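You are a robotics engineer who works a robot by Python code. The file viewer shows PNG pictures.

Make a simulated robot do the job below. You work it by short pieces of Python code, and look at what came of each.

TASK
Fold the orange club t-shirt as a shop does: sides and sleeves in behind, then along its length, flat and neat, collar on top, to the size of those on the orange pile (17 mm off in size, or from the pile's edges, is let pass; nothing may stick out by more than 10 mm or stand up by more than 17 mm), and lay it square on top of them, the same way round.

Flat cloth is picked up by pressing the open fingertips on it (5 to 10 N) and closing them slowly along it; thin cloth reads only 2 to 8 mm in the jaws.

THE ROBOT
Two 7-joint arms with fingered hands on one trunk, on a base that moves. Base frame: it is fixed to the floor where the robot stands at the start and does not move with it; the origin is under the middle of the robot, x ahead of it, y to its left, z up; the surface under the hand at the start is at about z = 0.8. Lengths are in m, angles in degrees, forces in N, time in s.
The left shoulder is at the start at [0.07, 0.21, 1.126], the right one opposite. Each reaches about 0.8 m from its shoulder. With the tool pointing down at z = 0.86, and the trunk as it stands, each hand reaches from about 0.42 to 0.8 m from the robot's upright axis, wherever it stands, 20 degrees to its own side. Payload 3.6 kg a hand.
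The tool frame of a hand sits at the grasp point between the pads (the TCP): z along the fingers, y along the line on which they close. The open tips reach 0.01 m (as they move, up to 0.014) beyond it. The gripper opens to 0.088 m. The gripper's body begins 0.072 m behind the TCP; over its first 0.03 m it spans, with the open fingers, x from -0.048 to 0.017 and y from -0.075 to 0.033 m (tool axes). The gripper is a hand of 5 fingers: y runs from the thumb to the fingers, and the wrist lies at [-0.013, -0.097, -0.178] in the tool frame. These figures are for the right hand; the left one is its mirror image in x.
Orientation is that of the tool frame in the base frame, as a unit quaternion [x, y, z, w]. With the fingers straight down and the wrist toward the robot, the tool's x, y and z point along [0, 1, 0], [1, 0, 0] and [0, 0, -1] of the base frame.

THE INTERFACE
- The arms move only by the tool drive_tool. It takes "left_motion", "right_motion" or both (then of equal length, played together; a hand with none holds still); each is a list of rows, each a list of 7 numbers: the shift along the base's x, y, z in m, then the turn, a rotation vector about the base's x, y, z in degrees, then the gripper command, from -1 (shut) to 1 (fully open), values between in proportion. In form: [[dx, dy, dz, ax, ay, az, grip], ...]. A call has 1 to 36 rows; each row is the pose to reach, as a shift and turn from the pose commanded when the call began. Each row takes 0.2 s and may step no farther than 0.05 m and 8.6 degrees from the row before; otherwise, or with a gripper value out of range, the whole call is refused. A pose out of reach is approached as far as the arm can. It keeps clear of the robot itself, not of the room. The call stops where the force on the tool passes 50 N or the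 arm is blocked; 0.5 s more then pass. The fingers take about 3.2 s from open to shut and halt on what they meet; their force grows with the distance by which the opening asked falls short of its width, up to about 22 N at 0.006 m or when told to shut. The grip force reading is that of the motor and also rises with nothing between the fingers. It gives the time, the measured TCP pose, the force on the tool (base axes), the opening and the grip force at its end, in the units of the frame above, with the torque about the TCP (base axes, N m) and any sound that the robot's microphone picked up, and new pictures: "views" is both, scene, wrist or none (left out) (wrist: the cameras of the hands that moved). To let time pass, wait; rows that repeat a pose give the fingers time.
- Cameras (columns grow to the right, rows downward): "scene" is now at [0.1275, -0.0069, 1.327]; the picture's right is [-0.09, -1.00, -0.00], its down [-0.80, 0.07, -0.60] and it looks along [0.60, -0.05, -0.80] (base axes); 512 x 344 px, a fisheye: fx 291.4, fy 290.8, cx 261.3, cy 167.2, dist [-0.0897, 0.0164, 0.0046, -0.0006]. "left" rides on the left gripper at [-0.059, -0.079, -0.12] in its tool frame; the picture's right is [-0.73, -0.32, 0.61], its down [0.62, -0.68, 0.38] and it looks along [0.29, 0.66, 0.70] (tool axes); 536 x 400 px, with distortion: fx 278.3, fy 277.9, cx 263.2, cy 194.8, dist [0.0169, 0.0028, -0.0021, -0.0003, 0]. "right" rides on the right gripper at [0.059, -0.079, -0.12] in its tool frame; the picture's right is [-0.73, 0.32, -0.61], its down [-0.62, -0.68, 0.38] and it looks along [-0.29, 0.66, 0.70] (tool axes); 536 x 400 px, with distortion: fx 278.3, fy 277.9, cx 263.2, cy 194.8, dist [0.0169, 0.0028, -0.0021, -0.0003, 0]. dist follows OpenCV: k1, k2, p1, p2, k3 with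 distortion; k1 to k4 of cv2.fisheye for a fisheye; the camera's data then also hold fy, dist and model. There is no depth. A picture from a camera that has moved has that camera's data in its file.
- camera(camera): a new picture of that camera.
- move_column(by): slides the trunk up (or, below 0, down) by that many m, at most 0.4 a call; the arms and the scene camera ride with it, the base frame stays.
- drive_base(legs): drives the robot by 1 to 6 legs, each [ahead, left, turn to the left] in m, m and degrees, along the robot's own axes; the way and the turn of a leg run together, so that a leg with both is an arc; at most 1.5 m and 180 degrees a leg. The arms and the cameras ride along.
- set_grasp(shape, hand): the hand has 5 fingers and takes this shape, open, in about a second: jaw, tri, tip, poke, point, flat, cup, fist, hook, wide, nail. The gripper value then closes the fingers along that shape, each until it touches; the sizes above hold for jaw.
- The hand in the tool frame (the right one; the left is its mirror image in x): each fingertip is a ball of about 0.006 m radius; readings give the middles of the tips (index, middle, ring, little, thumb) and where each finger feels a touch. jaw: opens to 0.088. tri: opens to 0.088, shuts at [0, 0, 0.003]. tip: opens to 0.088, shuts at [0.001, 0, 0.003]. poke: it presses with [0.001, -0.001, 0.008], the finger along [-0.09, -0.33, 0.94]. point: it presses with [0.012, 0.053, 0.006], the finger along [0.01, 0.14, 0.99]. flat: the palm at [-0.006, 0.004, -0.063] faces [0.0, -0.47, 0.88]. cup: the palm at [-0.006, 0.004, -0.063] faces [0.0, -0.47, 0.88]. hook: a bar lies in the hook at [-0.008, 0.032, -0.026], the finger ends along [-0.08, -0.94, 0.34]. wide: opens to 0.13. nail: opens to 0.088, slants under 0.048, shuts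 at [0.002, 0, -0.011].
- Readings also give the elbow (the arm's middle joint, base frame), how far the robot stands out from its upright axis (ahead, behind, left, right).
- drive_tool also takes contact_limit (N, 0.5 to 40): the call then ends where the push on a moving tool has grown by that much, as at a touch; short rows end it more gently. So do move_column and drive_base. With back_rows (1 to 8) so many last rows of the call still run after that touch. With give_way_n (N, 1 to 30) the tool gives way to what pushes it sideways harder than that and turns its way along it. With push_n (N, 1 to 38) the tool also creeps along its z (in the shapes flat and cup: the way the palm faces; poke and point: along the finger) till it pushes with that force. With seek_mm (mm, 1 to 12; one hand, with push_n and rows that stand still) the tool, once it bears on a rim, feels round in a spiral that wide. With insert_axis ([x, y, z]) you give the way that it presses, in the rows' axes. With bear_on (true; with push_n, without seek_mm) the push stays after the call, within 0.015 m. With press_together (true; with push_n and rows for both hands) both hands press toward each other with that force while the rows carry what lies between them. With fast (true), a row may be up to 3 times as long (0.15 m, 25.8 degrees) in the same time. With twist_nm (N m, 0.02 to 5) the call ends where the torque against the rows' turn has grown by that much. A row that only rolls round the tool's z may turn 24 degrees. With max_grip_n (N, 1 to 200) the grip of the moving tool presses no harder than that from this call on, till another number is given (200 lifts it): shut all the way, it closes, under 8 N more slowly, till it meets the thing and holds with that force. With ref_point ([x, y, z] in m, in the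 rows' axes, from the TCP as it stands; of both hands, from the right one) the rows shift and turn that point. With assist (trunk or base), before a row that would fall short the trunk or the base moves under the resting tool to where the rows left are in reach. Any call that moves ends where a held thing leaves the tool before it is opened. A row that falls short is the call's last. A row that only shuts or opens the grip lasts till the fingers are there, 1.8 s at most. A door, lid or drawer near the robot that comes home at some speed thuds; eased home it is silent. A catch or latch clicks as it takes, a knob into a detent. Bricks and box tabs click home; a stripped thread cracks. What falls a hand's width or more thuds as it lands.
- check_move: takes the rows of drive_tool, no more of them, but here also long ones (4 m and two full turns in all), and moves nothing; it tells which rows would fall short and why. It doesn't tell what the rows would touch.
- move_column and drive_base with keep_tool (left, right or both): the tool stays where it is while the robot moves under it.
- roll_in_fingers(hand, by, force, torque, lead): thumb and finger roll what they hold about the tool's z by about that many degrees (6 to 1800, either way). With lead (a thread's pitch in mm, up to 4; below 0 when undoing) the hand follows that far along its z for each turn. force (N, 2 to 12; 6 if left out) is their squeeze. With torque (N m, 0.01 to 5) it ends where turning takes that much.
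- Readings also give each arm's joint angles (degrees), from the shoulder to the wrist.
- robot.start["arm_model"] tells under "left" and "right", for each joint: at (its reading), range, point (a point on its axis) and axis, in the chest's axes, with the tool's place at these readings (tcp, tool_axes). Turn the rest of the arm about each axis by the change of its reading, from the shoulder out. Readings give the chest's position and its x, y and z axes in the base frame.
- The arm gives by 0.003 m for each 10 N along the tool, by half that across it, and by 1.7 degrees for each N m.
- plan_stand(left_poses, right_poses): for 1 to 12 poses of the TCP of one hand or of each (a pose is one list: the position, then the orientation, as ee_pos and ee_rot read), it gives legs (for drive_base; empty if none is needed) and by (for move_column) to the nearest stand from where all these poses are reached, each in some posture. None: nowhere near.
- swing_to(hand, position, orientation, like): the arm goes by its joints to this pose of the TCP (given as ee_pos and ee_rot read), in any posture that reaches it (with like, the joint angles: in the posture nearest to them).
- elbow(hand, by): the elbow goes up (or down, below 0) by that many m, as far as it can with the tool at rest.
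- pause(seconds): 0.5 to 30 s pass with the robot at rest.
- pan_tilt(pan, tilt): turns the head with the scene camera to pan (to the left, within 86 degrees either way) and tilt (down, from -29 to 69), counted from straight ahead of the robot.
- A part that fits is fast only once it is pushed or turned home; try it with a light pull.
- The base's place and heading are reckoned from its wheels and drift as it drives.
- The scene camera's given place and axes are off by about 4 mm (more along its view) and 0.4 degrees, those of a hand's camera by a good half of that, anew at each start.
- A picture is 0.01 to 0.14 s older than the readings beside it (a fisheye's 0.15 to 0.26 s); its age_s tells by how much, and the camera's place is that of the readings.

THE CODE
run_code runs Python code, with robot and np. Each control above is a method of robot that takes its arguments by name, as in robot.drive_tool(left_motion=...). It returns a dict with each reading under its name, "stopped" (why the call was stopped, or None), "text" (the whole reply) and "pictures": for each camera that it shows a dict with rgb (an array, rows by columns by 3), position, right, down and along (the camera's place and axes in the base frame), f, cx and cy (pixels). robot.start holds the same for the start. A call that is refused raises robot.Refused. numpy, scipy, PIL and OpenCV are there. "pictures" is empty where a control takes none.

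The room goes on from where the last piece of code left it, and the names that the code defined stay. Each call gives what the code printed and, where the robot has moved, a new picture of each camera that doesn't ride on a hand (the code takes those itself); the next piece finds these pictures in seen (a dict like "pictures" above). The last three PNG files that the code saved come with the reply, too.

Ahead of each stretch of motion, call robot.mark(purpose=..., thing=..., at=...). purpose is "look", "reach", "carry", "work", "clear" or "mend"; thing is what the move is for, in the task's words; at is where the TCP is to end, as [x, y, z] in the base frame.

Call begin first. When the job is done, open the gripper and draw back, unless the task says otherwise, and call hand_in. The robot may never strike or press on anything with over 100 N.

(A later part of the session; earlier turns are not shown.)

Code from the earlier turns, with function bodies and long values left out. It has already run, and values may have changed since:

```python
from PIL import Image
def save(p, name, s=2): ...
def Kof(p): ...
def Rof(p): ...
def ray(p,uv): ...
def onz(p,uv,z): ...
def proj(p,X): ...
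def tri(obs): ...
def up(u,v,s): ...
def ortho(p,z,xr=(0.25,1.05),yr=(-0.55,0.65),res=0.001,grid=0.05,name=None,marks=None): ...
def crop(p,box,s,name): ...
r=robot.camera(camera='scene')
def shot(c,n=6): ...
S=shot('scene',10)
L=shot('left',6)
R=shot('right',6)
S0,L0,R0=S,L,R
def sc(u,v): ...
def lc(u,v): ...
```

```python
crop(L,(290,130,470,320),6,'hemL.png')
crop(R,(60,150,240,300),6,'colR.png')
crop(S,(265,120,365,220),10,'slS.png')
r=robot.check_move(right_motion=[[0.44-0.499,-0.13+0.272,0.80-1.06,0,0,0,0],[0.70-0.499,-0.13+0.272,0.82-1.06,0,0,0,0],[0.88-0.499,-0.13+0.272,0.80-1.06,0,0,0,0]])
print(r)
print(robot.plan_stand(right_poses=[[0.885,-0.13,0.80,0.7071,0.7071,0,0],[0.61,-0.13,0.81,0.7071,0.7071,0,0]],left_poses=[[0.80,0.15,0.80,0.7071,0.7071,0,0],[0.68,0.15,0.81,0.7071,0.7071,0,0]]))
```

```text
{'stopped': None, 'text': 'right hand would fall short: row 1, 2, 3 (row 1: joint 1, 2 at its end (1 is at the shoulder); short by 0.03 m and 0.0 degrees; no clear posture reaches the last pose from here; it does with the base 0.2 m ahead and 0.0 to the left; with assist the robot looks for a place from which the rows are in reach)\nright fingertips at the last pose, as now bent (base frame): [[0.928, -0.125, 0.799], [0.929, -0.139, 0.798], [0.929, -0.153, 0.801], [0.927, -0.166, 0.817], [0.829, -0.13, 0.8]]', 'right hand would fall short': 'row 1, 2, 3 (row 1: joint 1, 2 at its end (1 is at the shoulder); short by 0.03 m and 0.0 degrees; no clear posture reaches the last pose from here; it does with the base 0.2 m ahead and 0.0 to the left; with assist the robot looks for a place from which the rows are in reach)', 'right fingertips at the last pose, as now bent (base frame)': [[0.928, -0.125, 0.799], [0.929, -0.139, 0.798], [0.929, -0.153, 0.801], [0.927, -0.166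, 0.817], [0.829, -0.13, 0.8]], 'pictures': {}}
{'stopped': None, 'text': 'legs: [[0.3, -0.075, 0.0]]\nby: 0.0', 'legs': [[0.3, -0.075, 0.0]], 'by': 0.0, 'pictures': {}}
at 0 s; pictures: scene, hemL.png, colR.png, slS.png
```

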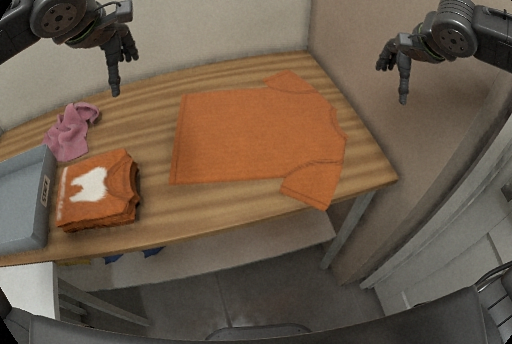

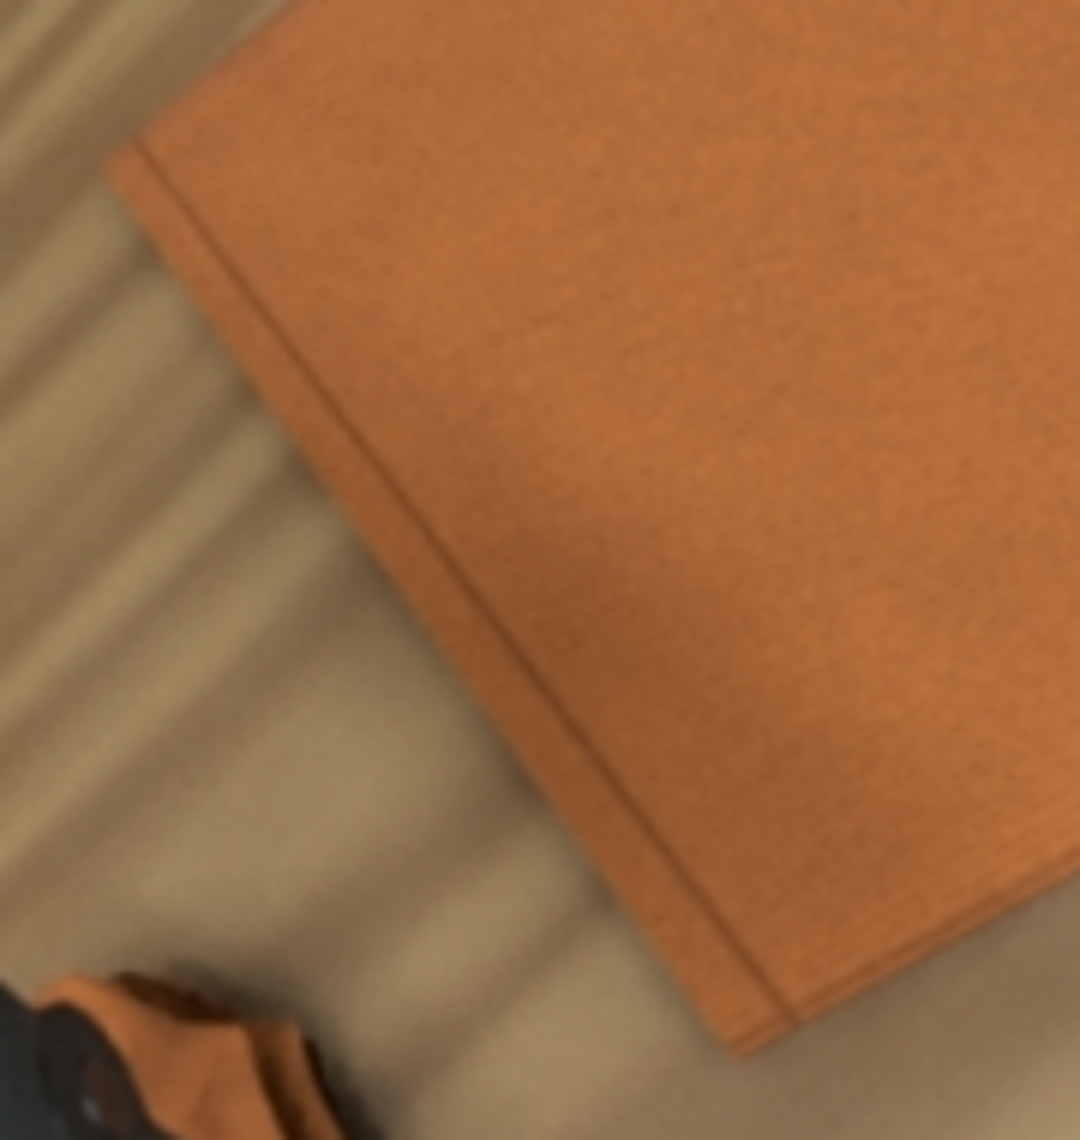

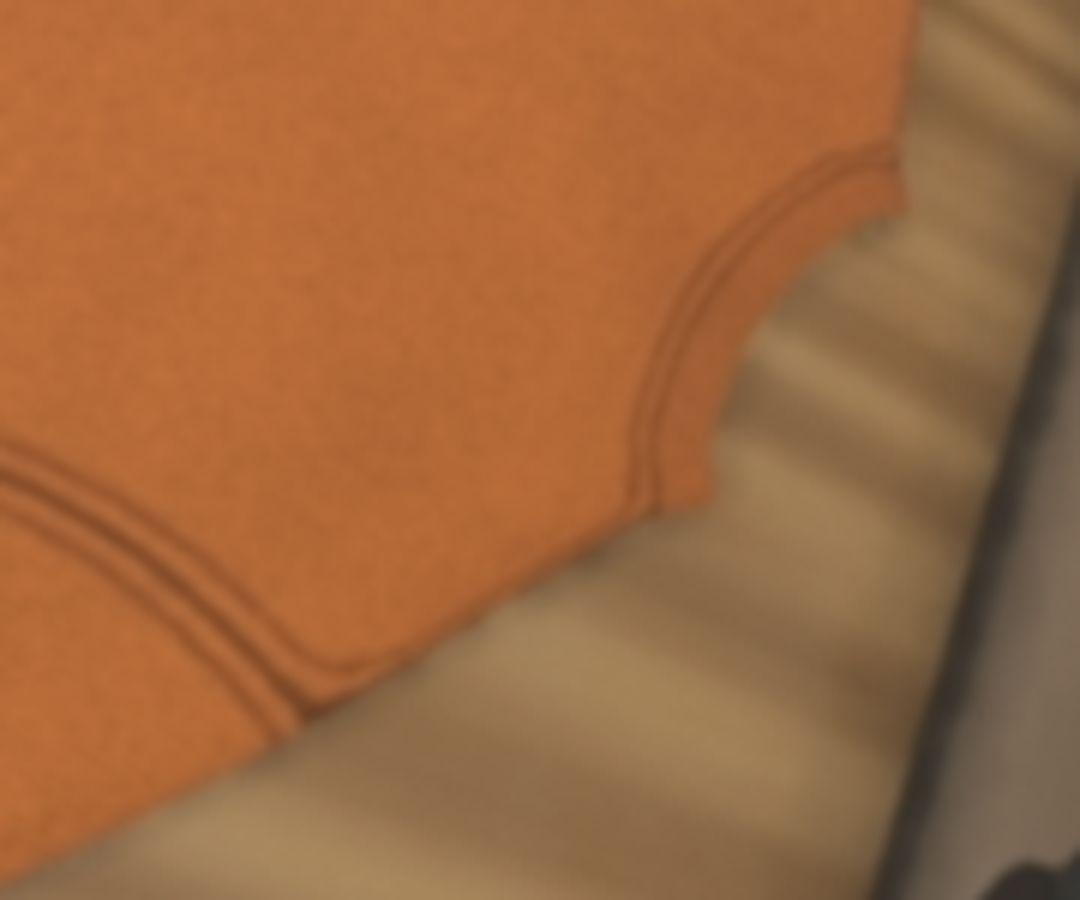

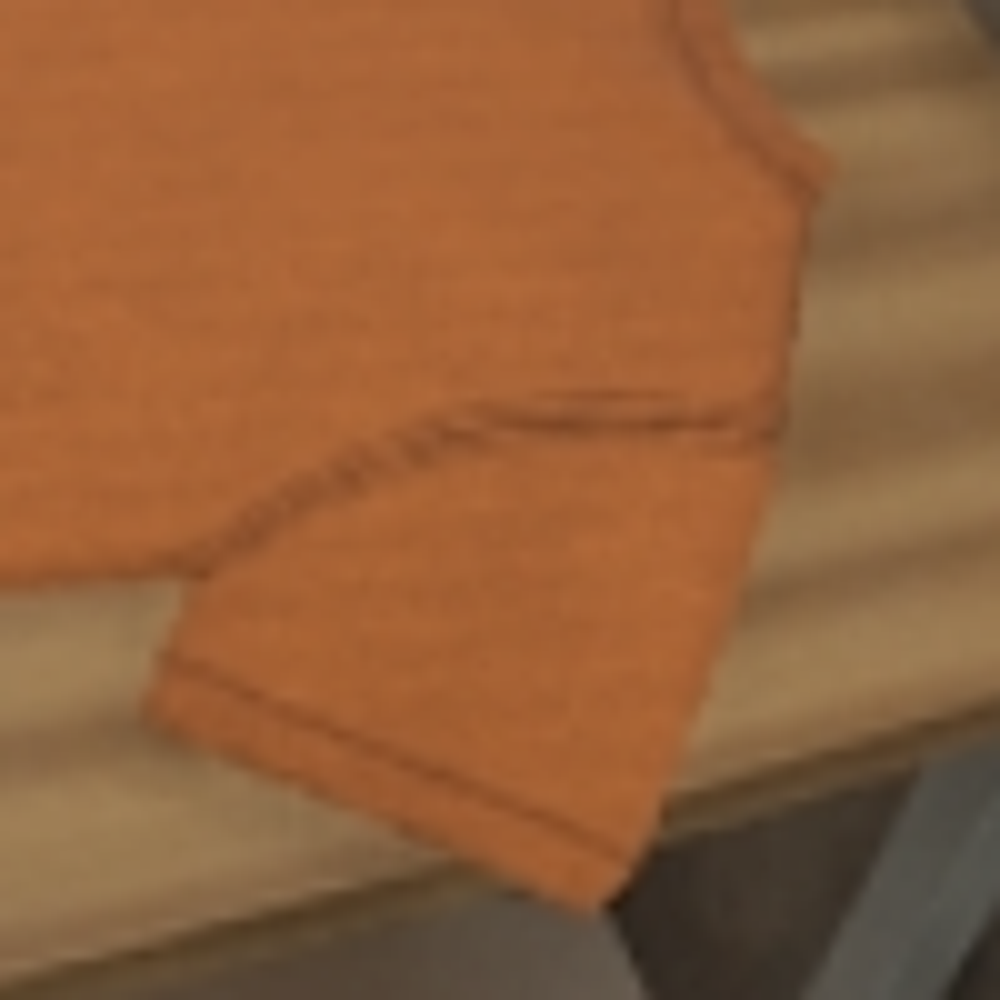

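```python
from scipy.spatial.transform import Rotation as Ro, Slerp
from scipy.optimize import least_squares
AM=robot.start['arm_model']
def _rot(a,t):
    a=np.array(a,float);a/=np.linalg.norm(a);K=np.array([[0,-a[2],a[1]],[a[2],0,-a[0]],[-a[1],a[0],0]])
    return np.eye(3)+np.sin(t)*K+(1-np.cos(t))*K@K
def fk(h,q):
    m=AM[h];Rm=np.eye(3);t=np.zeros(3);pts=[];axs=[]
    for i in range(7):
        p=np.array(m['point'][i]);pts.append(Rm@p+t);axs.append(Rm@np.array(m['axis'][i]))
        Ri=_rot(m['axis'][i],np.radians(q[i]-m['at'][i]));t=t+Rm@(p-Ri@p);Rm=Rm@Ri
    return Rm@np.array(m['tcp'])+t, Rm@np.array(m['tool_axes']).T, np.array(pts), np.array(axs)
for h in ['left','right']:
    p,Rm,pts,axs=fk(h,[0]*7);print(h,p.round(3),Rm.round(2),pts.round(3),axs.round(2),sep='\n')
```

```text
left
[ 0.04   0.198 -0.798]
[[-0.   0.8 -0.6]
 [ 1.  -0.  -0. ]
 [-0.  -0.6 -0.8]]
[[ 0.067  0.143  0.   ]
 [ 0.067  0.211  0.   ]
 [ 0.068  0.21  -0.092]
 [ 0.097  0.21  -0.306]
 [ 0.068  0.21  -0.4  ]
 [ 0.069  0.21  -0.598]
 [ 0.069  0.21  -0.653]]
[[ 0. -1.  0.]
 [ 1.  0.  0.]
 [-0.  0.  1.]
 [ 0. -1.  0.]
 [-0.  0.  1.]
 [ 0. -1.  0.]
 [-0.  0.  1.]]
right
[ 0.04  -0.198 -0.798]
[[ 0.   0.8 -0.6]
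 [ 1.  -0.  -0. ]
 [-0.  -0.6 -0.8]]
[[ 0.067 -0.142  0.   ]
 [ 0.067 -0.21   0.   ]
 [ 0.068 -0.21  -0.092]
 [ 0.097 -0.21  -0.306]
 [ 0.068 -0.21  -0.399]
 [ 0.069 -0.21  -0.597]
 [ 0.069 -0.21  -0.652]]
[[ 0. -1.  0.]
 [-1. -0. -0.]
 [ 0. -0. -1.]
 [-0. -1.  0.]
 [ 0. -0. -1.]
 [-0. -1.  0.]
 [ 0. -0. -1.]]
at 0 s; pictures: none, as the robot has not moved
```

```python
R0_=np.array([[0,1,0],[1,0,0],[0,0,-1.]]).T
def ori(yaw=0,pitch=0,roll=0):
    # yaw about base z; pitch>0: fingers point toward tool +y (ahead); roll about tool y (horizontal)
    return Ro.from_euler('z',yaw,degrees=True).as_matrix()@Ro.from_euler('x',roll,degrees=True).as_matrix()@Ro.from_euler('y',-pitch,degrees=True).as_matrix()@R0_
Z={h:fk(h,[0]*7) for h in ['left','right']}
def ik_all(h,p,Rm,base=(0,0,0),cz=1.1255,nsw=72):
    """analytic: returns list of (q, elbow_world, wrist_world)"""
    Rb=Ro.from_euler('z',base[2],degrees=True).as_matrix();o=np.array([base[0],base[1],cz])+Rb@np.array([0.0026,0,0])
    p=Rb.T@(np.array(p)-o);Rm=Rb.T@Rm
    sg=1 if h=='left' else -1
    tcp0,Rt0,pts,axs=Z[h]
    sh=np.array([0.0674,0.2103*sg,0.0003]);W0=np.array([0.0685,0.21*sg,-0.5975]);E0=np.array([0.097,0.21*sg,-0.306])
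    Rall=Rm@Rt0.T; W=p+Rall@(W0-tcp0)
    d=np.linalg.norm(W-sh);a=E0-sh;b=W0-E0
    la,lb=np.hypot(a[0],a[2]),np.hypot(b[0],b[2])
    c=(d*d-la*la-lb*lb)/(2*la*lb)
    if abs(c)>1: return []
    off=np.arctan2(a[0],-a[2])-np.arctan2(b[0],-b[2])
    q4=np.arccos(c)+off
    R4=_rot([0,-1,0],q4);Wl=a+R4@b
    u=Wl/np.linalg.norm(Wl);v=(W-sh)/d
    Ra=Ro.align_vectors([v],[u])[0].as_matrix()
    out=[];rg=np.array(AM[h]['range'])
    for s in np.linspace(0,2*np.pi,nsw,endpoint=False):
        Rs=_rot(v,s)@Ra
        e=Ro.from_matrix(Rs).as_euler('YXZ',degrees=True)
        w=Ro.from_matrix((Rs@R4).T@Rall).as_euler('ZYZ',degrees=True)
        for e_ in (e,np.array([e[0]+180,180-e[1],e[2]+180])):
            for w_ in (w,np.array([w[0]+180,-w[1],w[2]+180])):
                q=np.array([-e_[0],sg*e_[1],sg*e_[2],np.degrees(q4),sg*w_[0],-w_[1],sg*w_[2]]);q=(q+180)%360-180
                m=np.minimum(q-rg[:,0],rg[:,1]-q).min()
                if m>=0: out.append((q,Rb@(sh+Rs@a)+o,Rb@W+o,m))
    return out
import warnings;warnings.filterwarnings('ignore')
for h in ['left','right']:
    sol=ik_all(h,robot.start[h+'_ee_pos'],Ro.from_quat(robot.start[h+'_ee_rot']).as_matrix(),nsw=360)
    q0=np.array(AM[h]['at']);s=min(sol,key=lambda s:np.abs(s[0]-q0).max());print(h,s[0].round(1),q0,s[1].round(3))
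def best(h,p,Rm,base=(0,0,0),cz=1.1255,branch=None):
    sol=ik_all(h,p,Rm,base,cz)
    if branch=='hi': sol=[s for s in sol if s[0][1]>90]
    if branch=='lo': sol=[s for s in sol if s[0][1]<=90]
    if not sol: return None
    s=max(sol,key=lambda s:s[3]);return 'm=%d q=%s el=%s'%(s[3],s[0].round().astype(int),s[1].round(2))
for cz in (1.1255,1.05):
  for br in ('hi','lo'):
    print(cz,br)
    for p,o in [((0.455,-0.135,0.805),(0,0)),((0.57,-0.135,0.92),(0,0)),((0.68,-0.135,0.82),(0,0)),((0.68,-0.135,0.82),(0,-20))]:
        print('  R',p,o,best('right',p,ori(*o),cz=cz,branch=br))
  for p,o in [((0.52,0.15,0.805),(0,0)),((0.52,0.15,0.805),(-45,0)),((0.61,0.15,0.82),(0,-30)),((0.61,0.15,0.82),(-45,-30))]:
        print('  L',p,o,best('left',p,ori(*o),cz=cz))
```

```text
left [ 141.5   48.  -120.5  115.7   90.7  -68.4   65.1] [ 141.43   48.31 -119.98  116.17   90.38  -68.7    65.36] [0.221 0.421 1.292]
right [-21.2 127.4  26.4 117.8  91.5 -49.   53.8] [-20.59 127.39  26.08 118.37  91.13 -48.9   54.33] [ 0.166 -0.446  1.299]
1.1255 hi
  R (0.455, -0.135, 0.805) (0, 0) None
  R (0.57, -0.135, 0.92) (0, 0) m=0 q=[-64 146  51 105  64 -51  84] el=[ 0.32 -0.36  1.23]
  R (0.68, -0.135, 0.82) (0, 0) None
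  R (0.68, -0.135, 0.82) (0, -20) None
1.1255 lo
  R (0.455, -0.135, 0.805) (0, 0) m=17 q=[  98   40 -129  125   32  -64  108] el=[ 0.32 -0.39  1.14]
  R (0.57, -0.135, 0.92) (0, 0) m=23 q=[ 108   38 -118  105   61  -58   80] el=[ 0.32 -0.38  1.19]
  R (0.68, -0.135, 0.82) (0, 0) m=35 q=[  86   24 -109   66   61  -46   61] el=[ 0.36 -0.31  1.1 ]
  R (0.68, -0.135, 0.82) (0, -20) m=24 q=[  87    7 -121   30  110  -57   23] el=[ 0.38 -0.22  1.1 ]
  L (0.52, 0.15, 0.805) (0, 0) m=24 q=[  94   41 -123  112   38  -57   95] el=[0.32 0.39 1.13]
  L (0.52, 0.15, 0.805) (-45, 0) m=40 q=[ 77  52 -99 104  68 -37  14] el=[0.27 0.43 1.07]
  L (0.61, 0.15, 0.82) (0, -30) m=20 q=[  94   18 -124   55  110  -60   33] el=[0.37 0.28 1.13]
  L (0.61, 0.15, 0.82) (-45, -30) m=20 q=[  93   16 -123   51  116  -61  -16] el=[0.37 0.27 1.12]
1.05 hi
  R (0.455, -0.135, 0.805) (0, 0) m=2 q=[-60 144  41 131  46 -57 111] el=[ 0.31 -0.37  1.16]
  R (0.57, -0.135, 0.92) (0, 0) m=3 q=[-62 142  63 105  73 -61  73] el=[ 0.3  -0.38  1.16]
  R (0.68, -0.135, 0.82) (0, 0) None
  R (0.68, -0.135, 0.82) (0, -20) None
1.05 lo
  R (0.455, -0.135, 0.805) (0, 0) m=13 q=[ 112   42 -129  131   45  -64  104] el=[ 0.3  -0.4   1.12]
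  R (0.57, -0.135, 0.92) (0, 0) m=24 q=[ 122   36 -123  105   75  -57   74] el=[ 0.3  -0.37  1.17]
  R (0.68, -0.135, 0.82) (0, 0) m=32 q=[  98   25 -114   71   71  -49   59] el=[ 0.36 -0.32  1.08]
  R (0.68, -0.135, 0.82) (0, -20) m=20 q=[  98    9 -126   38  116  -61   25] el=[ 0.38 -0.24  1.08]
  L (0.52, 0.15, 0.805) (0, 0) m=22 q=[ 106   43 -123  117   50  -59   90] el=[0.3 0.4 1.1]
  L (0.52, 0.15, 0.805) (-45, 0) m=35 q=[  88   55 -100  109   77  -43   14] el=[0.27 0.44 1.04]
  L (0.61, 0.15, 0.82) (0, -30) m=17 q=[ 105   18 -129   60  118  -64   32] el=[0.36 0.28 1.11]
  L (0.61, 0.15, 0.82) (-45, -30) m=16 q=[ 104   16 -128   56  124  -64  -16] el=[0.37 0.27 1.1 ]
at 0 s; pictures: none, as the robot has not moved
```

```python
robot.mark(purpose='look',thing='room to the left of the robot',at=list(robot.start['left_ee_pos']))
r=robot.pan_tilt(pan=62,tilt=58)
SL=shot('scene',8)
save(SL,'sceneL.png',3)
print(r['text'])
```

```text
clock: 1.8
left_ee_pos: [0.4952, 0.1753, 1.1116]
left_ee_rot: [0.706, 0.708, -0.001, -0.001]
left_ft_force: [0.0, 0.3, -0.2]
left_wrist_torque: [-0.02, 0.0, -0.01]
left_gripper_width: 0.0876
left_gripper_force: 0.1
left_shape: jaw
left_fingertips: [[-0.0056, 0.0494, 0.0018], [0.0083, 0.0506, 0.0032], [0.023, 0.05, -0.0002], [0.0361, 0.0484, -0.0163], [-0.0001, -0.0504, 0.0014]]
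left_joint angles: [141.4, 48.3, -120.0, 116.1, 90.4, -68.7, 65.3]
left_elbow: [0.221, 0.423, 1.291]
right_ee_pos: [0.4993, -0.2723, 1.0604]
right_ee_rot: [0.707, 0.707, -0.001, -0.001]
right_ft_force: [-0.1, 0.5, 0.0]
right_wrist_torque: [-0.06, -0.01, -0.03]
right_gripper_width: 0.0876
right_gripper_force: 0.0
right_shape: jaw
right_fingertips: [[0.0054, 0.0492, 0.0018], [-0.0085, 0.0501, 0.0032], [-0.0227, 0.0499, 0.0002], [-0.0359, 0.0477, -0.016], [-0.0006, -0.0496, 0.0014]]
right_joint angles: [-20.6, 127.4, 26.1, 118.2, 91.3, -48.9, 54.2]
right_elbow: [0.164, -0.446, 1.3]
trunk travel left (down, up): [-0.661, 0.279]
robot x, y, heading: [-0.0, -0.0003, -0.0]
stands out: [0.56, 0.27, 0.5, 0.52]
chest position: [0.0026, -0.0002, 1.1255]
chest axes: [[1.0, 0.0, -0.0023], [0.0, 1.0, 0.0002], [0.0023, -0.0002, 1.0]]
head pan, tilt: [61.9, 58.1]
at 2 s; pictures: scene, sceneL.png
```

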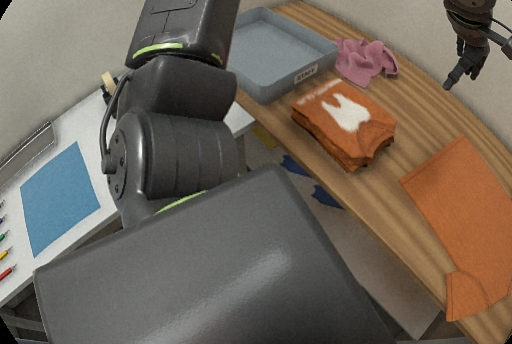

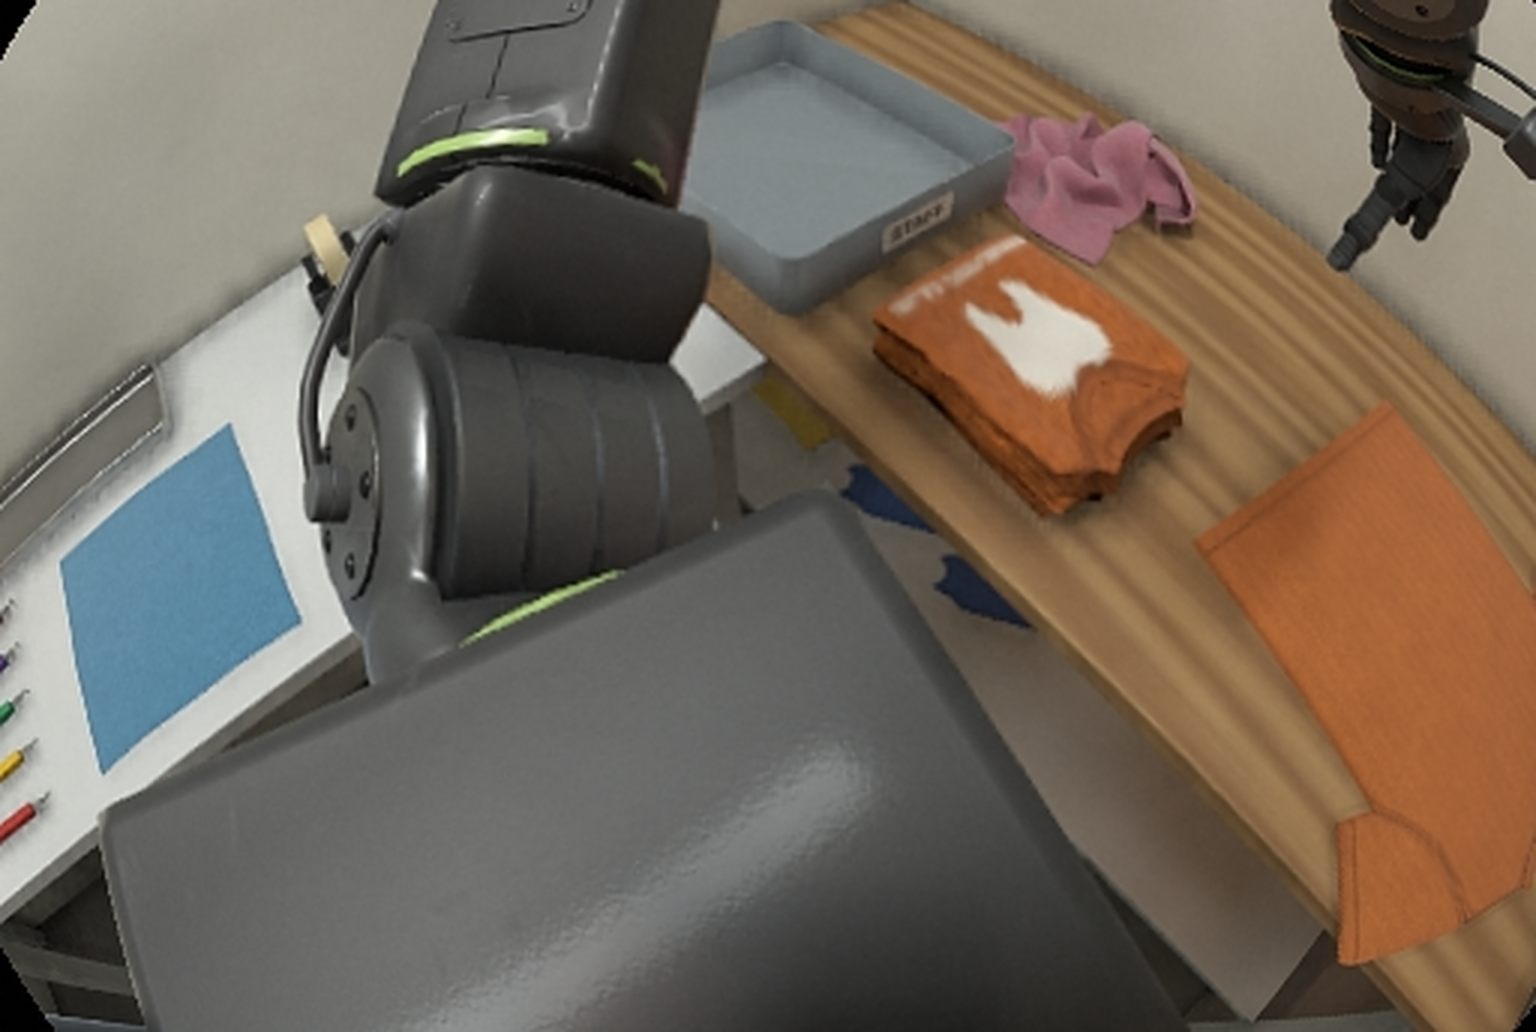

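```python
print({k:v for k,v in SL.items() if k!='rgb'})
print('desk corner',tri([(S0,up(160,785,3)),(SL,up(767,360,3))]))
for z in (0.72,0.76):
    print(z,[onz(SL,up(*uv,3),z).round(3) for uv in [(767,360),(700,405),(352,632),(0,908)]])
print('tray far rim corner',tri([(S0,up(138,434,3)),(SL,up(1014,140,3)),(L0,up(345,703,2))]))
print('tray near rim corner',tri([(S0,up(97,705,3)),(SL,up(800,257,3))]))
_=ortho(SL,0.797,xr=(-0.5,1.0),yr=(-0.3,1.0),res=0.0015,grid=0.1,name='oL.png')
_=ortho(SL,0.843,xr=(0.30,0.64),yr=(0.17,0.55),res=0.0004,grid=0.02,name='o_pile.png')
```

```text
{'position': array([0.0857, 0.061 , 1.3209]), 'right': array([ 0.8822, -0.4709, -0.0021]), 'down': array([-0.4008, -0.7486, -0.5281]), 'along': array([ 0.2471,  0.4668, -0.8492]), 'f': 291.4, 'cx': 261.3, 'cy': 167.2, 'fy': 290.8, 'dist': array([-0.0897,  0.0164,  0.0046, -0.0006]), 'model': 'fisheye', 'age_s': 0.167}
desk corner (array([0.2904, 0.4778, 0.7916]), [0.0004, 0.0004])
0.72 [array([[0.318, 0.535, 0.72 ]]), array([[0.242, 0.516, 0.72 ]]), array([[-0.116,  0.449,  0.72 ]]), array([[-0.66,  0.34,  0.72]])]
0.76 [array([[0.303, 0.503, 0.76 ]]), array([[0.232, 0.486, 0.76 ]]), array([[-0.103,  0.423,  0.76 ]]), array([[-0.61 ,  0.321,  0.76 ]])]
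tray far rim corner (array([0.6147, 0.5784, 0.8574]), [0.0013, 0.001, 0.0022])
tray near rim corner (array([0.3124, 0.4663, 0.9008]), [0.003, 0.003])
at 2 s; pictures: oL.png, o_pile.png
```

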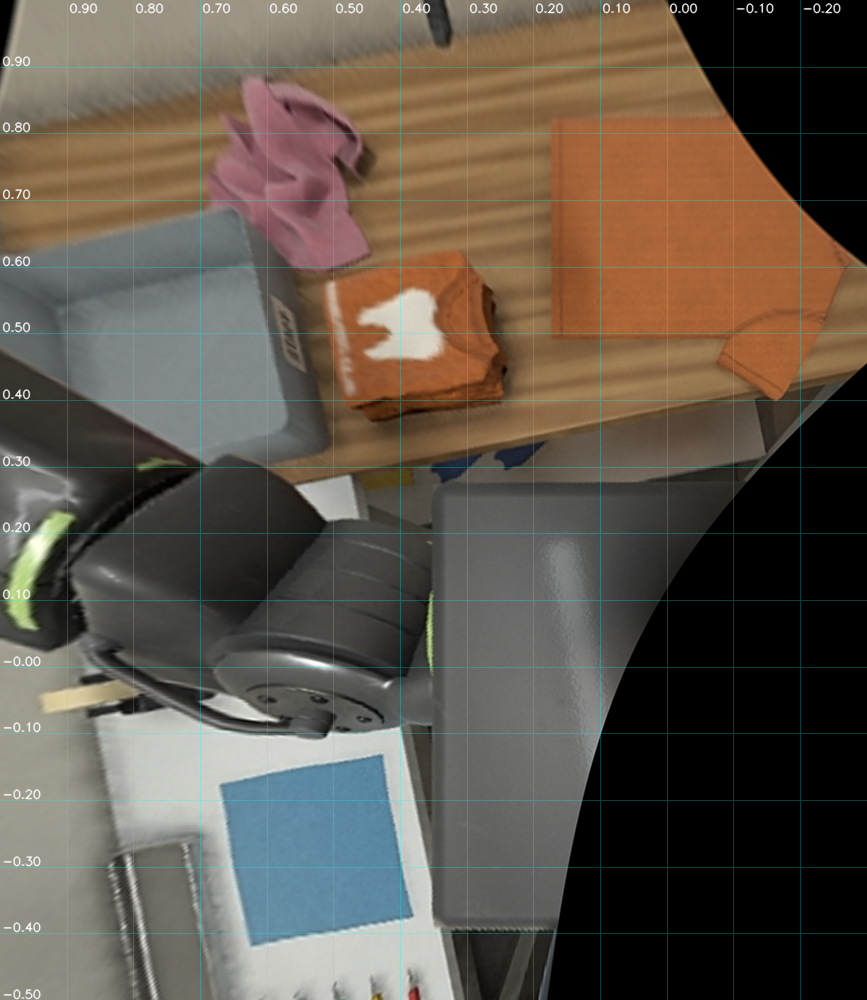

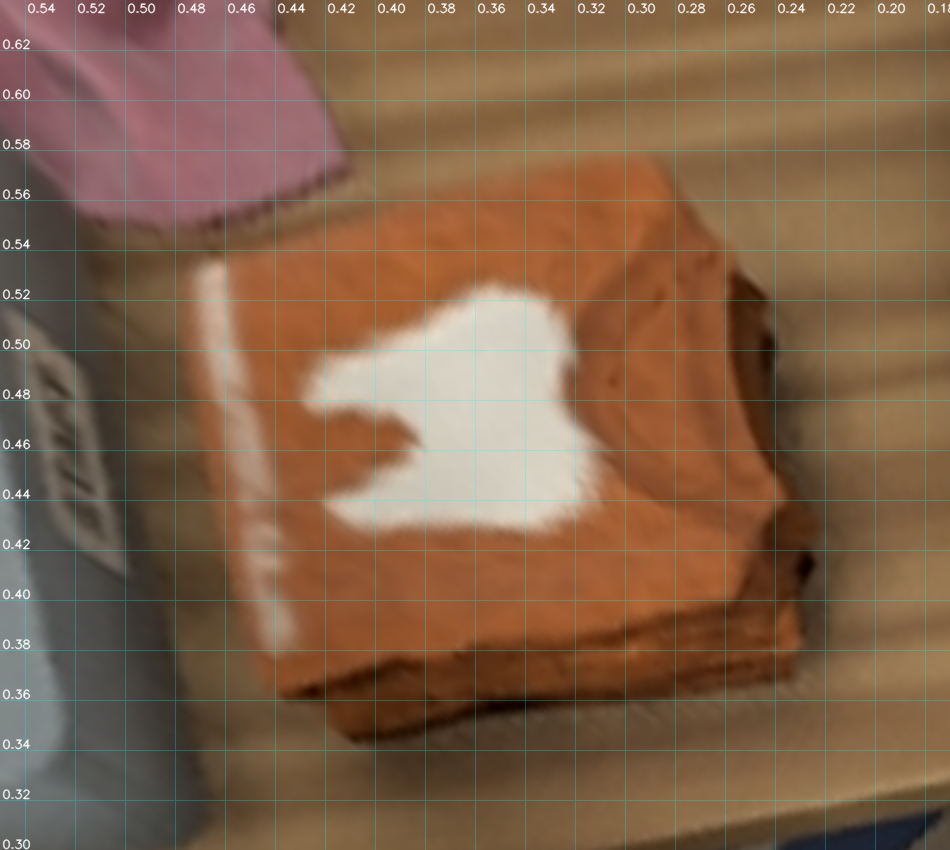

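```python
def world(h,q,base,cz=1.1255):
    p,Rm,pts,axs=fk(h,q);Rb=Ro.from_euler('z',base[2],degrees=True).as_matrix();o=np.array([base[0],base[1],cz])+Rb@np.array([0.0026,0,0])
    return Rb@p+o,Rb@Rm,pts@Rb.T+o
def wallclear(p):
    # distance to right wall (segment from corner)
    a=np.array([0.389,-0.403]);d=np.array([0.98,0.197]);t=max(0,(p[:2]-a)@d);return np.linalg.norm(p[:2]-a-t*d)
B=(0,0.10,0)
for tgt,o in [((0.455,-0.115,0.90),(0,0)),((0.455,-0.115,0.90),(-15,0))]:
    sol=ik_all('right',tgt,ori(*o),B)
    sol=[s for s in sol if s[0][1]<90];s=max(sol,key=lambda s:s[3]);print(s[0].round(),s[1].round(2),s[3])
    q0=np.array(AM['right']['at'])
    for t in np.linspace(0,1,7):
        p,Rm,pts=world('right',q0+(s[0]-q0)*t,B);print('  ',p.round(2),pts[3].round(2),pts[5].round(2),round(wallclear(p),2),round(wallclear(pts[3]),2))
for p,o in [((0.455,-0.115,0.805),(0,0)),((0.455,-0.115,0.805),(-30,0)),((0.57,-0.115,0.92),(0,0)),((0.68,-0.115,0.82),(0,0)),((0.68,-0.115,0.82),(0,-15)),((0.68,-0.115,0.82),(30,-15))]:
    print('  R',p,o,best('right',p,ori(*o),B,branch='lo'))
for p,o in [((0.515,0.15,0.805),(0,0)),((0.515,0.15,0.805),(-20,0)),((0.61,0.15,0.82),(0,-25)),((0.61,0.15,0.82),(20,-25))]:
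    print('  L',p,o,best('left',p,ori(*o),B))
```

```text
[ 119.   60. -134.  133.   48.  -59.   87.] [ 0.23 -0.36  1.19] 11.11200228128655
   [ 0.5  -0.17  1.06] [ 0.16 -0.35  1.3 ] [ 0.4  -0.18  1.24] 0.21 0.23
   [ 0.47 -0.28  1.05] [ 0.09 -0.39  1.26] [ 0.36 -0.28  1.22] 0.11 0.3
   [ 0.44 -0.3   0.99] [ 0.06 -0.41  1.2 ] [ 0.34 -0.31  1.16] 0.09 0.32
   [ 0.45 -0.25  0.94] [ 0.08 -0.42  1.14] [ 0.34 -0.29  1.11] 0.14 0.31
   [ 0.45 -0.17  0.91] [ 0.14 -0.41  1.11] [ 0.36 -0.22  1.08] 0.22 0.25
   [ 0.45 -0.11  0.9 ] [ 0.2  -0.39  1.13] [ 0.37 -0.16  1.08] 0.27 0.19
   [ 0.46 -0.12  0.9 ] [ 0.23 -0.36  1.19] [ 0.36 -0.13  1.08] 0.27 0.16
[ 120.   53. -135.  133.   49.  -68.  105.] [ 0.25 -0.34  1.21] 11.048435255796562
   [ 0.5  -0.17  1.06] [ 0.16 -0.35  1.3 ] [ 0.4  -0.18  1.24] 0.21 0.23
   [ 0.46 -0.28  1.04] [ 0.09 -0.39  1.26] [ 0.36 -0.28  1.21] 0.11 0.3
   [ 0.44 -0.29  0.98] [ 0.07 -0.41  1.19] [ 0.34 -0.31  1.16] 0.1 0.32
   [ 0.44 -0.23  0.93] [ 0.1  -0.42  1.12] [ 0.35 -0.27  1.1 ] 0.16 0.29
   [ 0.45 -0.15  0.9 ] [ 0.16 -0.4   1.1 ] [ 0.37 -0.2   1.08] 0.24 0.23
   [ 0.45 -0.1   0.89] [ 0.22 -0.38  1.13] [ 0.37 -0.13  1.08] 0.29 0.17
   [ 0.46 -0.12  0.9 ] [ 0.25 -0.34  1.21] [ 0.36 -0.1   1.08] 0.27 0.15
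  R (0.455, -0.115, 0.805) (0, 0) m=17 q=[  91   60 -122  126   30  -59   90] el=[ 0.24 -0.36  1.11]
  R (0.455, -0.115, 0.805) (-30, 0) m=8 q=[ 105   41 -139  125   41  -72  131] el=[ 0.31 -0.3   1.17]
  R (0.57, -0.115, 0.92) (0, 0) m=25 q=[ 106   51 -116  107   61  -56   68] el=[ 0.28 -0.33  1.17]
  R (0.68, -0.115, 0.82) (0, 0) m=38 q=[  86   33 -109   68   65  -42   52] el=[ 0.34 -0.26  1.1 ]
  R (0.68, -0.115, 0.82) (0, -15) m=29 q=[  88   23 -113   46   95  -52   26] el=[ 0.36 -0.2   1.1 ]
  R (0.68, -0.115, 0.82) (30, -15) m=29 q=[  86   20 -114   36  116  -52  -20] el=[ 0.37 -0.19  1.09]
  L (0.515, 0.15, 0.805) (0, 0) m=20 q=[  98   21 -127  107   44  -60  108] el=[0.36 0.4  1.15]
  L (0.515, 0.15, 0.805) (-20, 0) m=29 q=[  89   31 -115  107   40  -52   80] el=[0.35 0.45 1.11]
  L (0.61, 0.15, 0.82) (0, -25) m=22 q=[  93    8 -121   55  102  -58   46] el=[0.38 0.33 1.13]
  L (0.61, 0.15, 0.82) (20, -25) m=21 q=[  95    6 -126   56  104  -60   68] el=[0.38 0.32 1.14]
at 2 s; pictures: none, as the robot has not moved
```

```python
q0=np.array(AM['right']['at'])
for B in [(0,0.10,0),(0,0.12,3)]:
  for tgt in [(0.455,-0.11,0.90),(0.46,-0.09,0.93)]:
    sol=[s for s in ik_all('right',tgt,ori(0,0),B) if s[0][1]<90 and s[0][5]<0]
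    for s in sorted(sol,key=lambda s:s[0][0])[::2]:
        cl=[];zz=[]
        for t in np.linspace(0,1,15):
            p,Rm,pts=world('right',q0+(s[0]-q0)*t,B)
            hp=[p+Rm@np.array(v) for v in [(-0.048,0.062,0),(0.02,0.062,0),(0,-0.057,0),(-0.048,0.03,-0.1)]]
            cl.append(min(wallclear(x) for x in hp));zz.append(min(x[2] for x in hp))
        print(B,tgt,s[0].round(),s[1].round(2),int(s[3]),round(min(cl),3),round(min(zz),3))
```

```text
(0, 0.1, 0) (0.455, -0.11, 0.9) [ 60.  65. -67. 133.  44. -80.  67.] [ 0.21 -0.38  1.06] 1 0.024 0.893
(0, 0.1, 0) (0.455, -0.11, 0.9) [ 81.  66. -91. 133.  46. -73.  74.] [ 0.22 -0.38  1.1 ] 7 0.016 0.891
(0, 0.1, 0) (0.455, -0.11, 0.9) [ 102.   64. -114.  133.   47.  -66.   80.] [ 0.23 -0.37  1.15] 11 0.014 0.887
(0, 0.1, 0) (0.455, -0.11, 0.9) [ 118.   59. -133.  133.   48.  -59.   88.] [ 0.23 -0.36  1.19] 11 0.015 0.882
(0, 0.1, 0) (0.455, -0.11, 0.9) [ 129.   52. -146.  133.   47.  -53.   95.] [ 0.24 -0.34  1.23] 1 0.017 0.877
(0, 0.1, 0) (0.46, -0.09, 0.93) [ 86.  62. -89. 133.  51. -78.  75.] [ 0.24 -0.37  1.11] 3 0.023 0.911
(0, 0.1, 0) (0.46, -0.09, 0.93) [ 104.   61. -110.  133.   53.  -70.   81.] [ 0.24 -0.36  1.16] 10 0.021 0.909
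(0, 0.1, 0) (0.46, -0.09, 0.93) [ 120.   56. -127.  133.   54.  -63.   87.] [ 0.24 -0.35  1.2 ] 11 0.022 0.905
(0, 0.1, 0) (0.46, -0.09, 0.93) [ 130.   50. -140.  133.   55.  -55.   93.] [ 0.25 -0.33  1.24] 6 0.023 0.903
(0, 0.12, 3) (0.455, -0.11, 0.9) [ 41.  70. -47. 135.  45. -79.  62.] [ 0.19 -0.36  1.05] 1 0.074 0.9
(0, 0.12, 3) (0.455, -0.11, 0.9) [ 68.  75. -76. 135.  46. -73.  68.] [ 0.2  -0.37  1.09] 8 0.058 0.899
(0, 0.12, 3) (0.455, -0.11, 0.9) [ 101.   74. -113.  135.   47.  -66.   75.] [ 0.21 -0.37  1.14] 9 0.045 0.893
(0, 0.12, 3) (0.455, -0.11, 0.9) [ 124.   68. -139.  135.   47.  -59.   83.] [ 0.22 -0.36  1.18] 8 0.045 0.885
(0, 0.12, 3) (0.46, -0.09, 0.93) [ 76.  71. -78. 135.  51. -78.  70.] [ 0.22 -0.36  1.1 ] 3 0.063 0.922
(0, 0.12, 3) (0.46, -0.09, 0.93) [ 103.   70. -108.  135.   53.  -70.   76.] [ 0.22 -0.36  1.15] 9 0.054 0.915
(0, 0.12, 3) (0.46, -0.09, 0.93) [ 124.   65. -132.  135.   54.  -63.   82.] [ 0.23 -0.35  1.19] 9 0.055 0.909
at 2 s; pictures: none, as the robot has not moved
```

```python
def swingclear(h,qa,qb,B,cz=1.1255):
    cl=[];zz=[];yy=[]
    for t in np.linspace(0,1,15):
        p,Rm,pts=world(h,qa+(qb-qa)*t,B,cz)
        hp=[p+Rm@np.array(v) for v in [(-0.048,0.062,0),(0.02,0.062,0),(0,-0.057,0),(-0.048,0.03,-0.1)]]
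        cl.append(min(wallclear(x) for x in hp));zz.append(min(x[2] for x in hp));yy.append(p[1])
    return round(min(cl),3),round(min(zz),3),round(min(yy),3),round(max(yy),3)
B=(0,0.11,0)
sol=[s for s in ik_all('right',(0.455,-0.11,0.90),ori(0,0),B) if s[0][1]<90 and s[0][5]<0]
qb=min(sol,key=lambda s:abs(s[0][0]-85))[0];print(qb.round())
print('direct',swingclear('right',q0,qb,B))
for st in [(0.47,-0.11,0.98),(0.45,-0.11,0.98),(0.45,-0.07,1.0),(0.43,-0.12,1.0),(0.5,-0.08,1.0)]:
    sol=[s for s in ik_all('right',st,ori(0,0),B) if s[0][1]>90 and s[0][5]<0]
    for s in sorted(sol,key=lambda s:s[0][1])[:6:2]:
        print(st,s[0].round(),swingclear('right',s[0],qb,B))
```

```text
[ 82.  68. -92. 133.  47. -72.  72.]
direct (np.float64(0.024), np.float64(0.893), np.float64(-0.293), np.float64(-0.111))
(0.47, -0.11, 0.98) [-60. 116.  63. 130.  65. -67.  72.] (np.float64(0.056), np.float64(0.893), np.float64(-0.261), np.float64(-0.111))
(0.47, -0.11, 0.98) [-45. 121.  45. 130.  67. -59.  76.] (np.float64(0.054), np.float64(0.892), np.float64(-0.263), np.float64(-0.111))
(0.47, -0.11, 0.98) [-35. 128.  32. 130.  68. -50.  80.] (np.float64(0.046), np.float64(0.891), np.float64(-0.271), np.float64(-0.11))
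(0.45, -0.11, 0.98) [-57. 114.  61. 134.  64. -68.  73.] (np.float64(0.073), np.float64(0.894), np.float64(-0.245), np.float64(-0.111))
(0.45, -0.11, 0.98) [-42. 119.  42. 134.  66. -60.  78.] (np.float64(0.071), np.float64(0.894), np.float64(-0.247), np.float64(-0.111))
(0.45, -0.11, 0.98) [-32. 127.  30. 134.  67. -51.  82.] (np.float64(0.062), np.float64(0.893), np.float64(-0.256), np.float64(-0.11))
(0.45, -0.07, 1.0) [-64. 121.  72. 134.  67. -75.  78.] (np.float64(0.056), np.float64(0.898), np.float64(-0.261), np.float64(-0.071))
(0.45, -0.07, 1.0) [-49. 125.  55. 134.  69. -66.  82.] (np.float64(0.057), np.float64(0.897), np.float64(-0.26), np.float64(-0.07))
(0.45, -0.07, 1.0) [-38. 130.  42. 134.  71. -58.  86.] (np.float64(0.052), np.float64(0.897), np.float64(-0.264), np.float64(-0.07))
(0.43, -0.12, 1.0) [-58. 108.  67. 138.  68. -73.  70.] (np.float64(0.093), np.float64(0.898), np.float64(-0.228), np.float64(-0.111))
(0.43, -0.12, 1.0) [-37. 114.  43. 138.  70. -64.  73.] (np.float64(0.095), np.float64(0.898), np.float64(-0.225), np.float64(-0.111))
(0.43, -0.12, 1.0) [-25. 121.  29. 138.  71. -55.  77.] (np.float64(0.088), np.float64(0.897), np.float64(-0.232), np.float64(-0.111))
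(0.5, -0.08, 1.0) [-59. 125.  64. 123.  69. -67.  73.] (np.float64(0.02), np.float64(0.894), np.float64(-0.294), np.float64(-0.081))
(0.5, -0.08, 1.0) [-47. 130.  49. 123.  72. -58.  76.] (np.float64(0.017), np.float64(0.893), np.float64(-0.296), np.float64(-0.081))
(0.5, -0.08, 1.0) [-38. 136.  38. 123.  75. -50.  79.] (np.float64(0.011), np.float64(0.891), np.float64(-0.303), np.float64(-0.08))
at 2 s; pictures: none, as the robot has not moved
```

```python
ST={}
def upd(r):
    for k,v in r.items():
        if k not in ('pictures','text'): ST[k]=v
    return r
def brief(r,keys=('ee_pos','ft_force','gripper_width','gripper_force','joint angles','elbow')):
    print('t',r.get('clock'),'stopped',r.get('stopped'),'base',r.get('robot x, y, heading'),'chest',r.get('chest position'))
    for h in ('left','right'):
        print(' ',h,*[f"{k}={r.get(h+'_'+k)}" for k in keys])
    known=('clock','left_','right_','trunk travel','robot x','stands out','chest ','head pan')
    for l in r['text'].split('\n'):
        if not l.startswith(known) or 'touch' in l or 'feel' in l: print('  >',l)
robot.mark(purpose='reach',thing='near side and sleeve of the orange t-shirt',at=[0.455,-0.11,0.89])
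upd(robot.pan_tilt(pan=-12,tilt=53))
r=upd(robot.drive_base(legs=[[0,0.11,0]]))
brief(r)
S1=shot('scene',8)
_=ortho(S1,0.797,xr=(0.30,0.96),yr=(-0.40,0.56),res=0.0007,grid=0.05,name='o_shirt.png')
```

```text
t 5.3 stopped None base [0.0032, 0.1071, 0.0] chest [0.0023, 0.1108, 1.1255]
  left ee_pos=[0.4951, 0.286, 1.1114] ft_force=[0.2, 0.1, 0.4] gripper_width=0.0876 gripper_force=0.0 joint angles=[141.4, 48.3, -120.0, 116.1, 90.4, -68.7, 65.3] elbow=[0.221, 0.532, 1.291]
  right ee_pos=[0.4987, -0.1617, 1.0609] ft_force=[-0.5, 0.0, 0.2] gripper_width=0.0876 gripper_force=0.1 joint angles=[-20.6, 127.4, 26.1, 118.3, 91.3, -49.0, 54.2] elbow=[0.163, -0.337, 1.3]
at 5 s; pictures: scene, o_shirt.png
```

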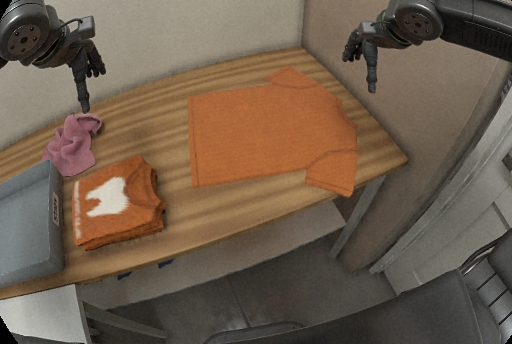

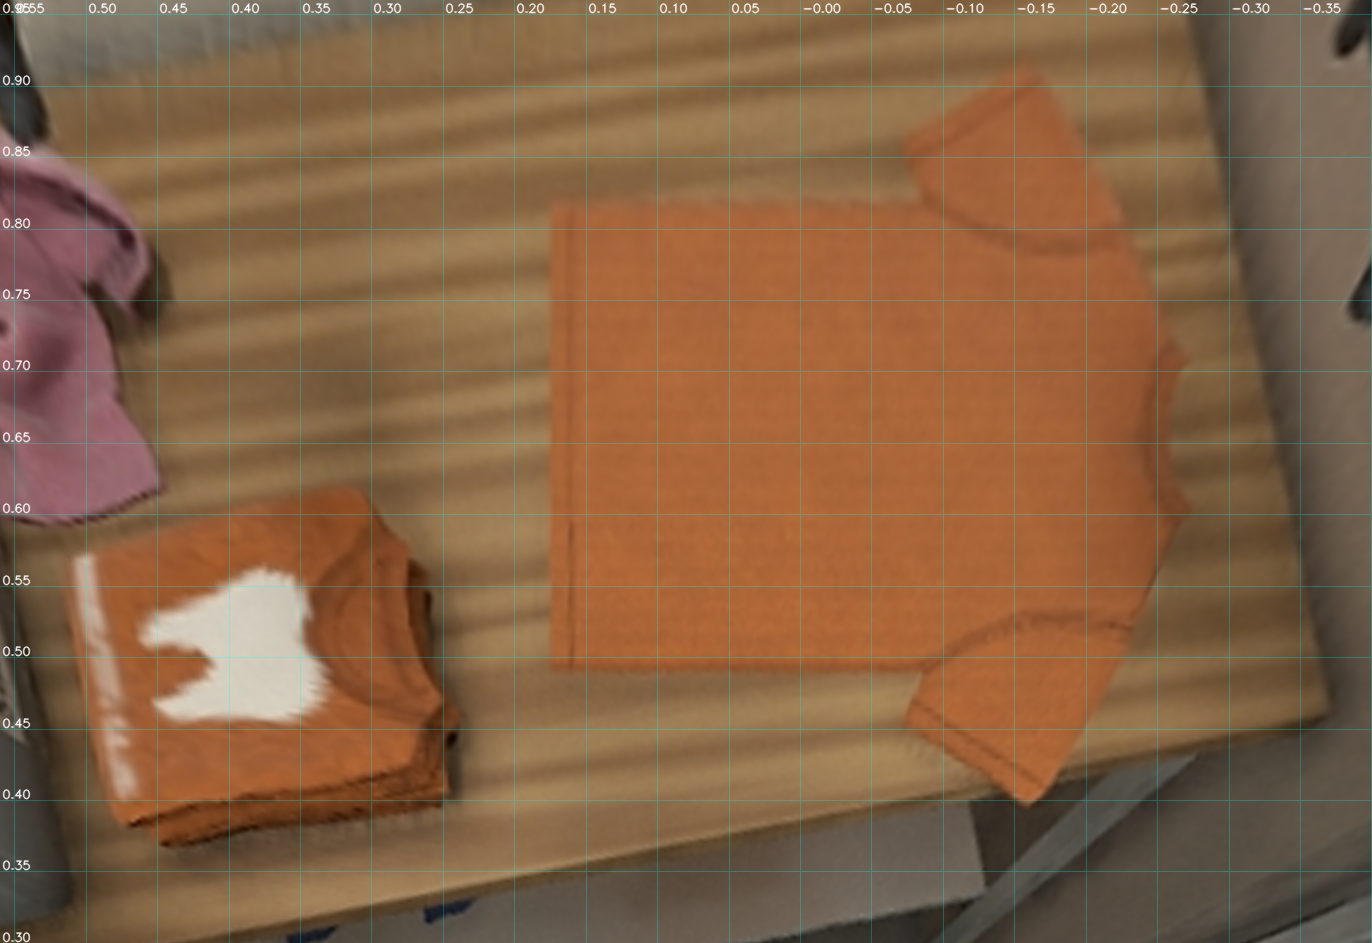

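```python
def pose(h): return np.array(ST[h+'_ee_pos'],float),Ro.from_quat(ST[h+'_ee_rot']).as_matrix()
def gw(w): return float(np.clip(w/0.044-1,-1,1))
GR={'left':1.0,'right':1.0}
def rows_from(h,seq,ref=None):
    p0,R0=pose(h) if ref is None else ref
    return [[*map(float,np.array(p)-p0),*map(float,Ro.from_matrix(Rm@R0.T).as_rotvec(degrees=True)),float(g)] for p,Rm,g in seq]
def ease(t): return 0.5*t+0.5*(0.5-0.5*np.cos(np.pi*t))
def seg(a,b,n,e=True):
    sl=Slerp([0,1],Ro.from_matrix([a[1],b[1]]));out=[]
    for i in range(1,n+1):
        t=ease(i/n) if e else i/n
        out.append((np.array(a[0])*(1-t)+np.array(b[0])*t,sl(min(1,t)).as_matrix(),a[2]*(1-t)+b[2]*t))
    return out
def cur(h): return (*pose(h),GR[h])
def chk(l=None,r=None):
    kw={}
    if l: kw['left_motion']=rows_from('left',l)
    if r: kw['right_motion']=rows_from('right',r)
    return robot.check_move(**kw)['text']
def go(l=None,r=None,refl=None,refr=None,**kw):
    if l: kw['left_motion']=rows_from('left',l,refl)
    if r: kw['right_motion']=rows_from('right',r,refr)
    res=upd(robot.drive_tool(**kw))
    if l: GR['left']=l[-1][2]
    if r: GR['right']=r[-1][2]
    return res
l=seg(cur('left'),((0.505,0.153,0.875),ori(0),gw(0.032)),11)
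rr=seg(cur('right'),((0.435,-0.118,1.0),ori(0),gw(0.036)),11)
print(chk(l,rr))
r=go(l,rr);brief(r)
print(r['left_fingertips'],r['right_fingertips'])
qa=np.array(r['right_joint angles'])
B=(0,0.11,0)
sol=[s for s in ik_all('right',(0.445,-0.11,0.875),ori(0,0),B) if s[0][1]<90 and s[0][5]<0]
for s in sorted(sol,key=lambda s:s[0][0])[::2]: print(s[0].round(),swingclear('right',qa,s[0],B))
```

```text
every row is in reach
left fingertips at the last pose, as now bent (base frame): [[0.553, 0.147, 0.874], [0.554, 0.161, 0.873], [0.554, 0.175, 0.876], [0.552, 0.188, 0.892], [0.454, 0.152, 0.875]]
right fingertips at the last pose, as now bent (base frame): [[0.483, -0.114, 0.998], [0.484, -0.128, 0.997], [0.484, -0.142, 1.0], [0.482, -0.155, 1.016], [0.384, -0.119, 0.999]]
t 8.8 stopped None base [0.0031, 0.107, 0.0] chest [0.0026, 0.1086, 1.125]
  left ee_pos=[0.5041, 0.1515, 0.8756] ft_force=[0.1, 0.3, 0.6] gripper_width=0.0322 gripper_force=0.0 joint angles=[110.4, 20.7, -126.5, 113.9, 54.1, -61.0, 108.1] elbow=[0.353, 0.406, 1.212]
  right ee_pos=[0.4341, -0.1196, 1.0001] ft_force=[0.3, 0.0, 0.5] gripper_width=0.0376 gripper_force=0.0 joint angles=[-21.3, 127.1, 23.5, 137.3, 72.0, -49.6, 79.8] elbow=[0.165, -0.339, 1.296]
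  > left joints allow a turn about the tool's z of: [50.0, -90.0]
  > right joints allow a turn about the tool's z of: [60.0, -140.0]
[[-0.0049, 0.0227, 0.0034], [0.0084, 0.0221, 0.003], [0.0231, 0.0227, 0.0007], [0.0359, 0.0238, -0.0095], [0.0008, -0.0225, 0.0024]] [[0.0049, 0.0239, 0.0025], [-0.0092, 0.0235, 0.0028], [-0.023, 0.0249, -0.0004], [-0.0354, 0.026, -0.0095], [0.0004, -0.0245, 0.0014]]
[ 44.  65. -54. 134.  39. -80.  63.] (np.float64(0.086), np.float64(0.875), np.float64(-0.235), np.float64(-0.111))
[ 64.  68. -78. 134.  41. -74.  70.] (np.float64(0.079), np.float64(0.876), np.float64(-0.242), np.float64(-0.111))
[  88.   68. -105.  134.   42.  -67.   78.] (np.float64(0.076), np.float64(0.873), np.float64(-0.244), np.float64(-0.111))
[ 109.   64. -127.  134.   42.  -61.   86.] (np.float64(0.081), np.float64(0.868), np.float64(-0.239), np.float64(-0.104))
[ 122.   58. -143.  134.   41.  -55.   94.] (np.float64(0.088), np.float64(0.862), np.float64(-0.231), np.float64(-0.077))
at 9 s; pictures: scene
```

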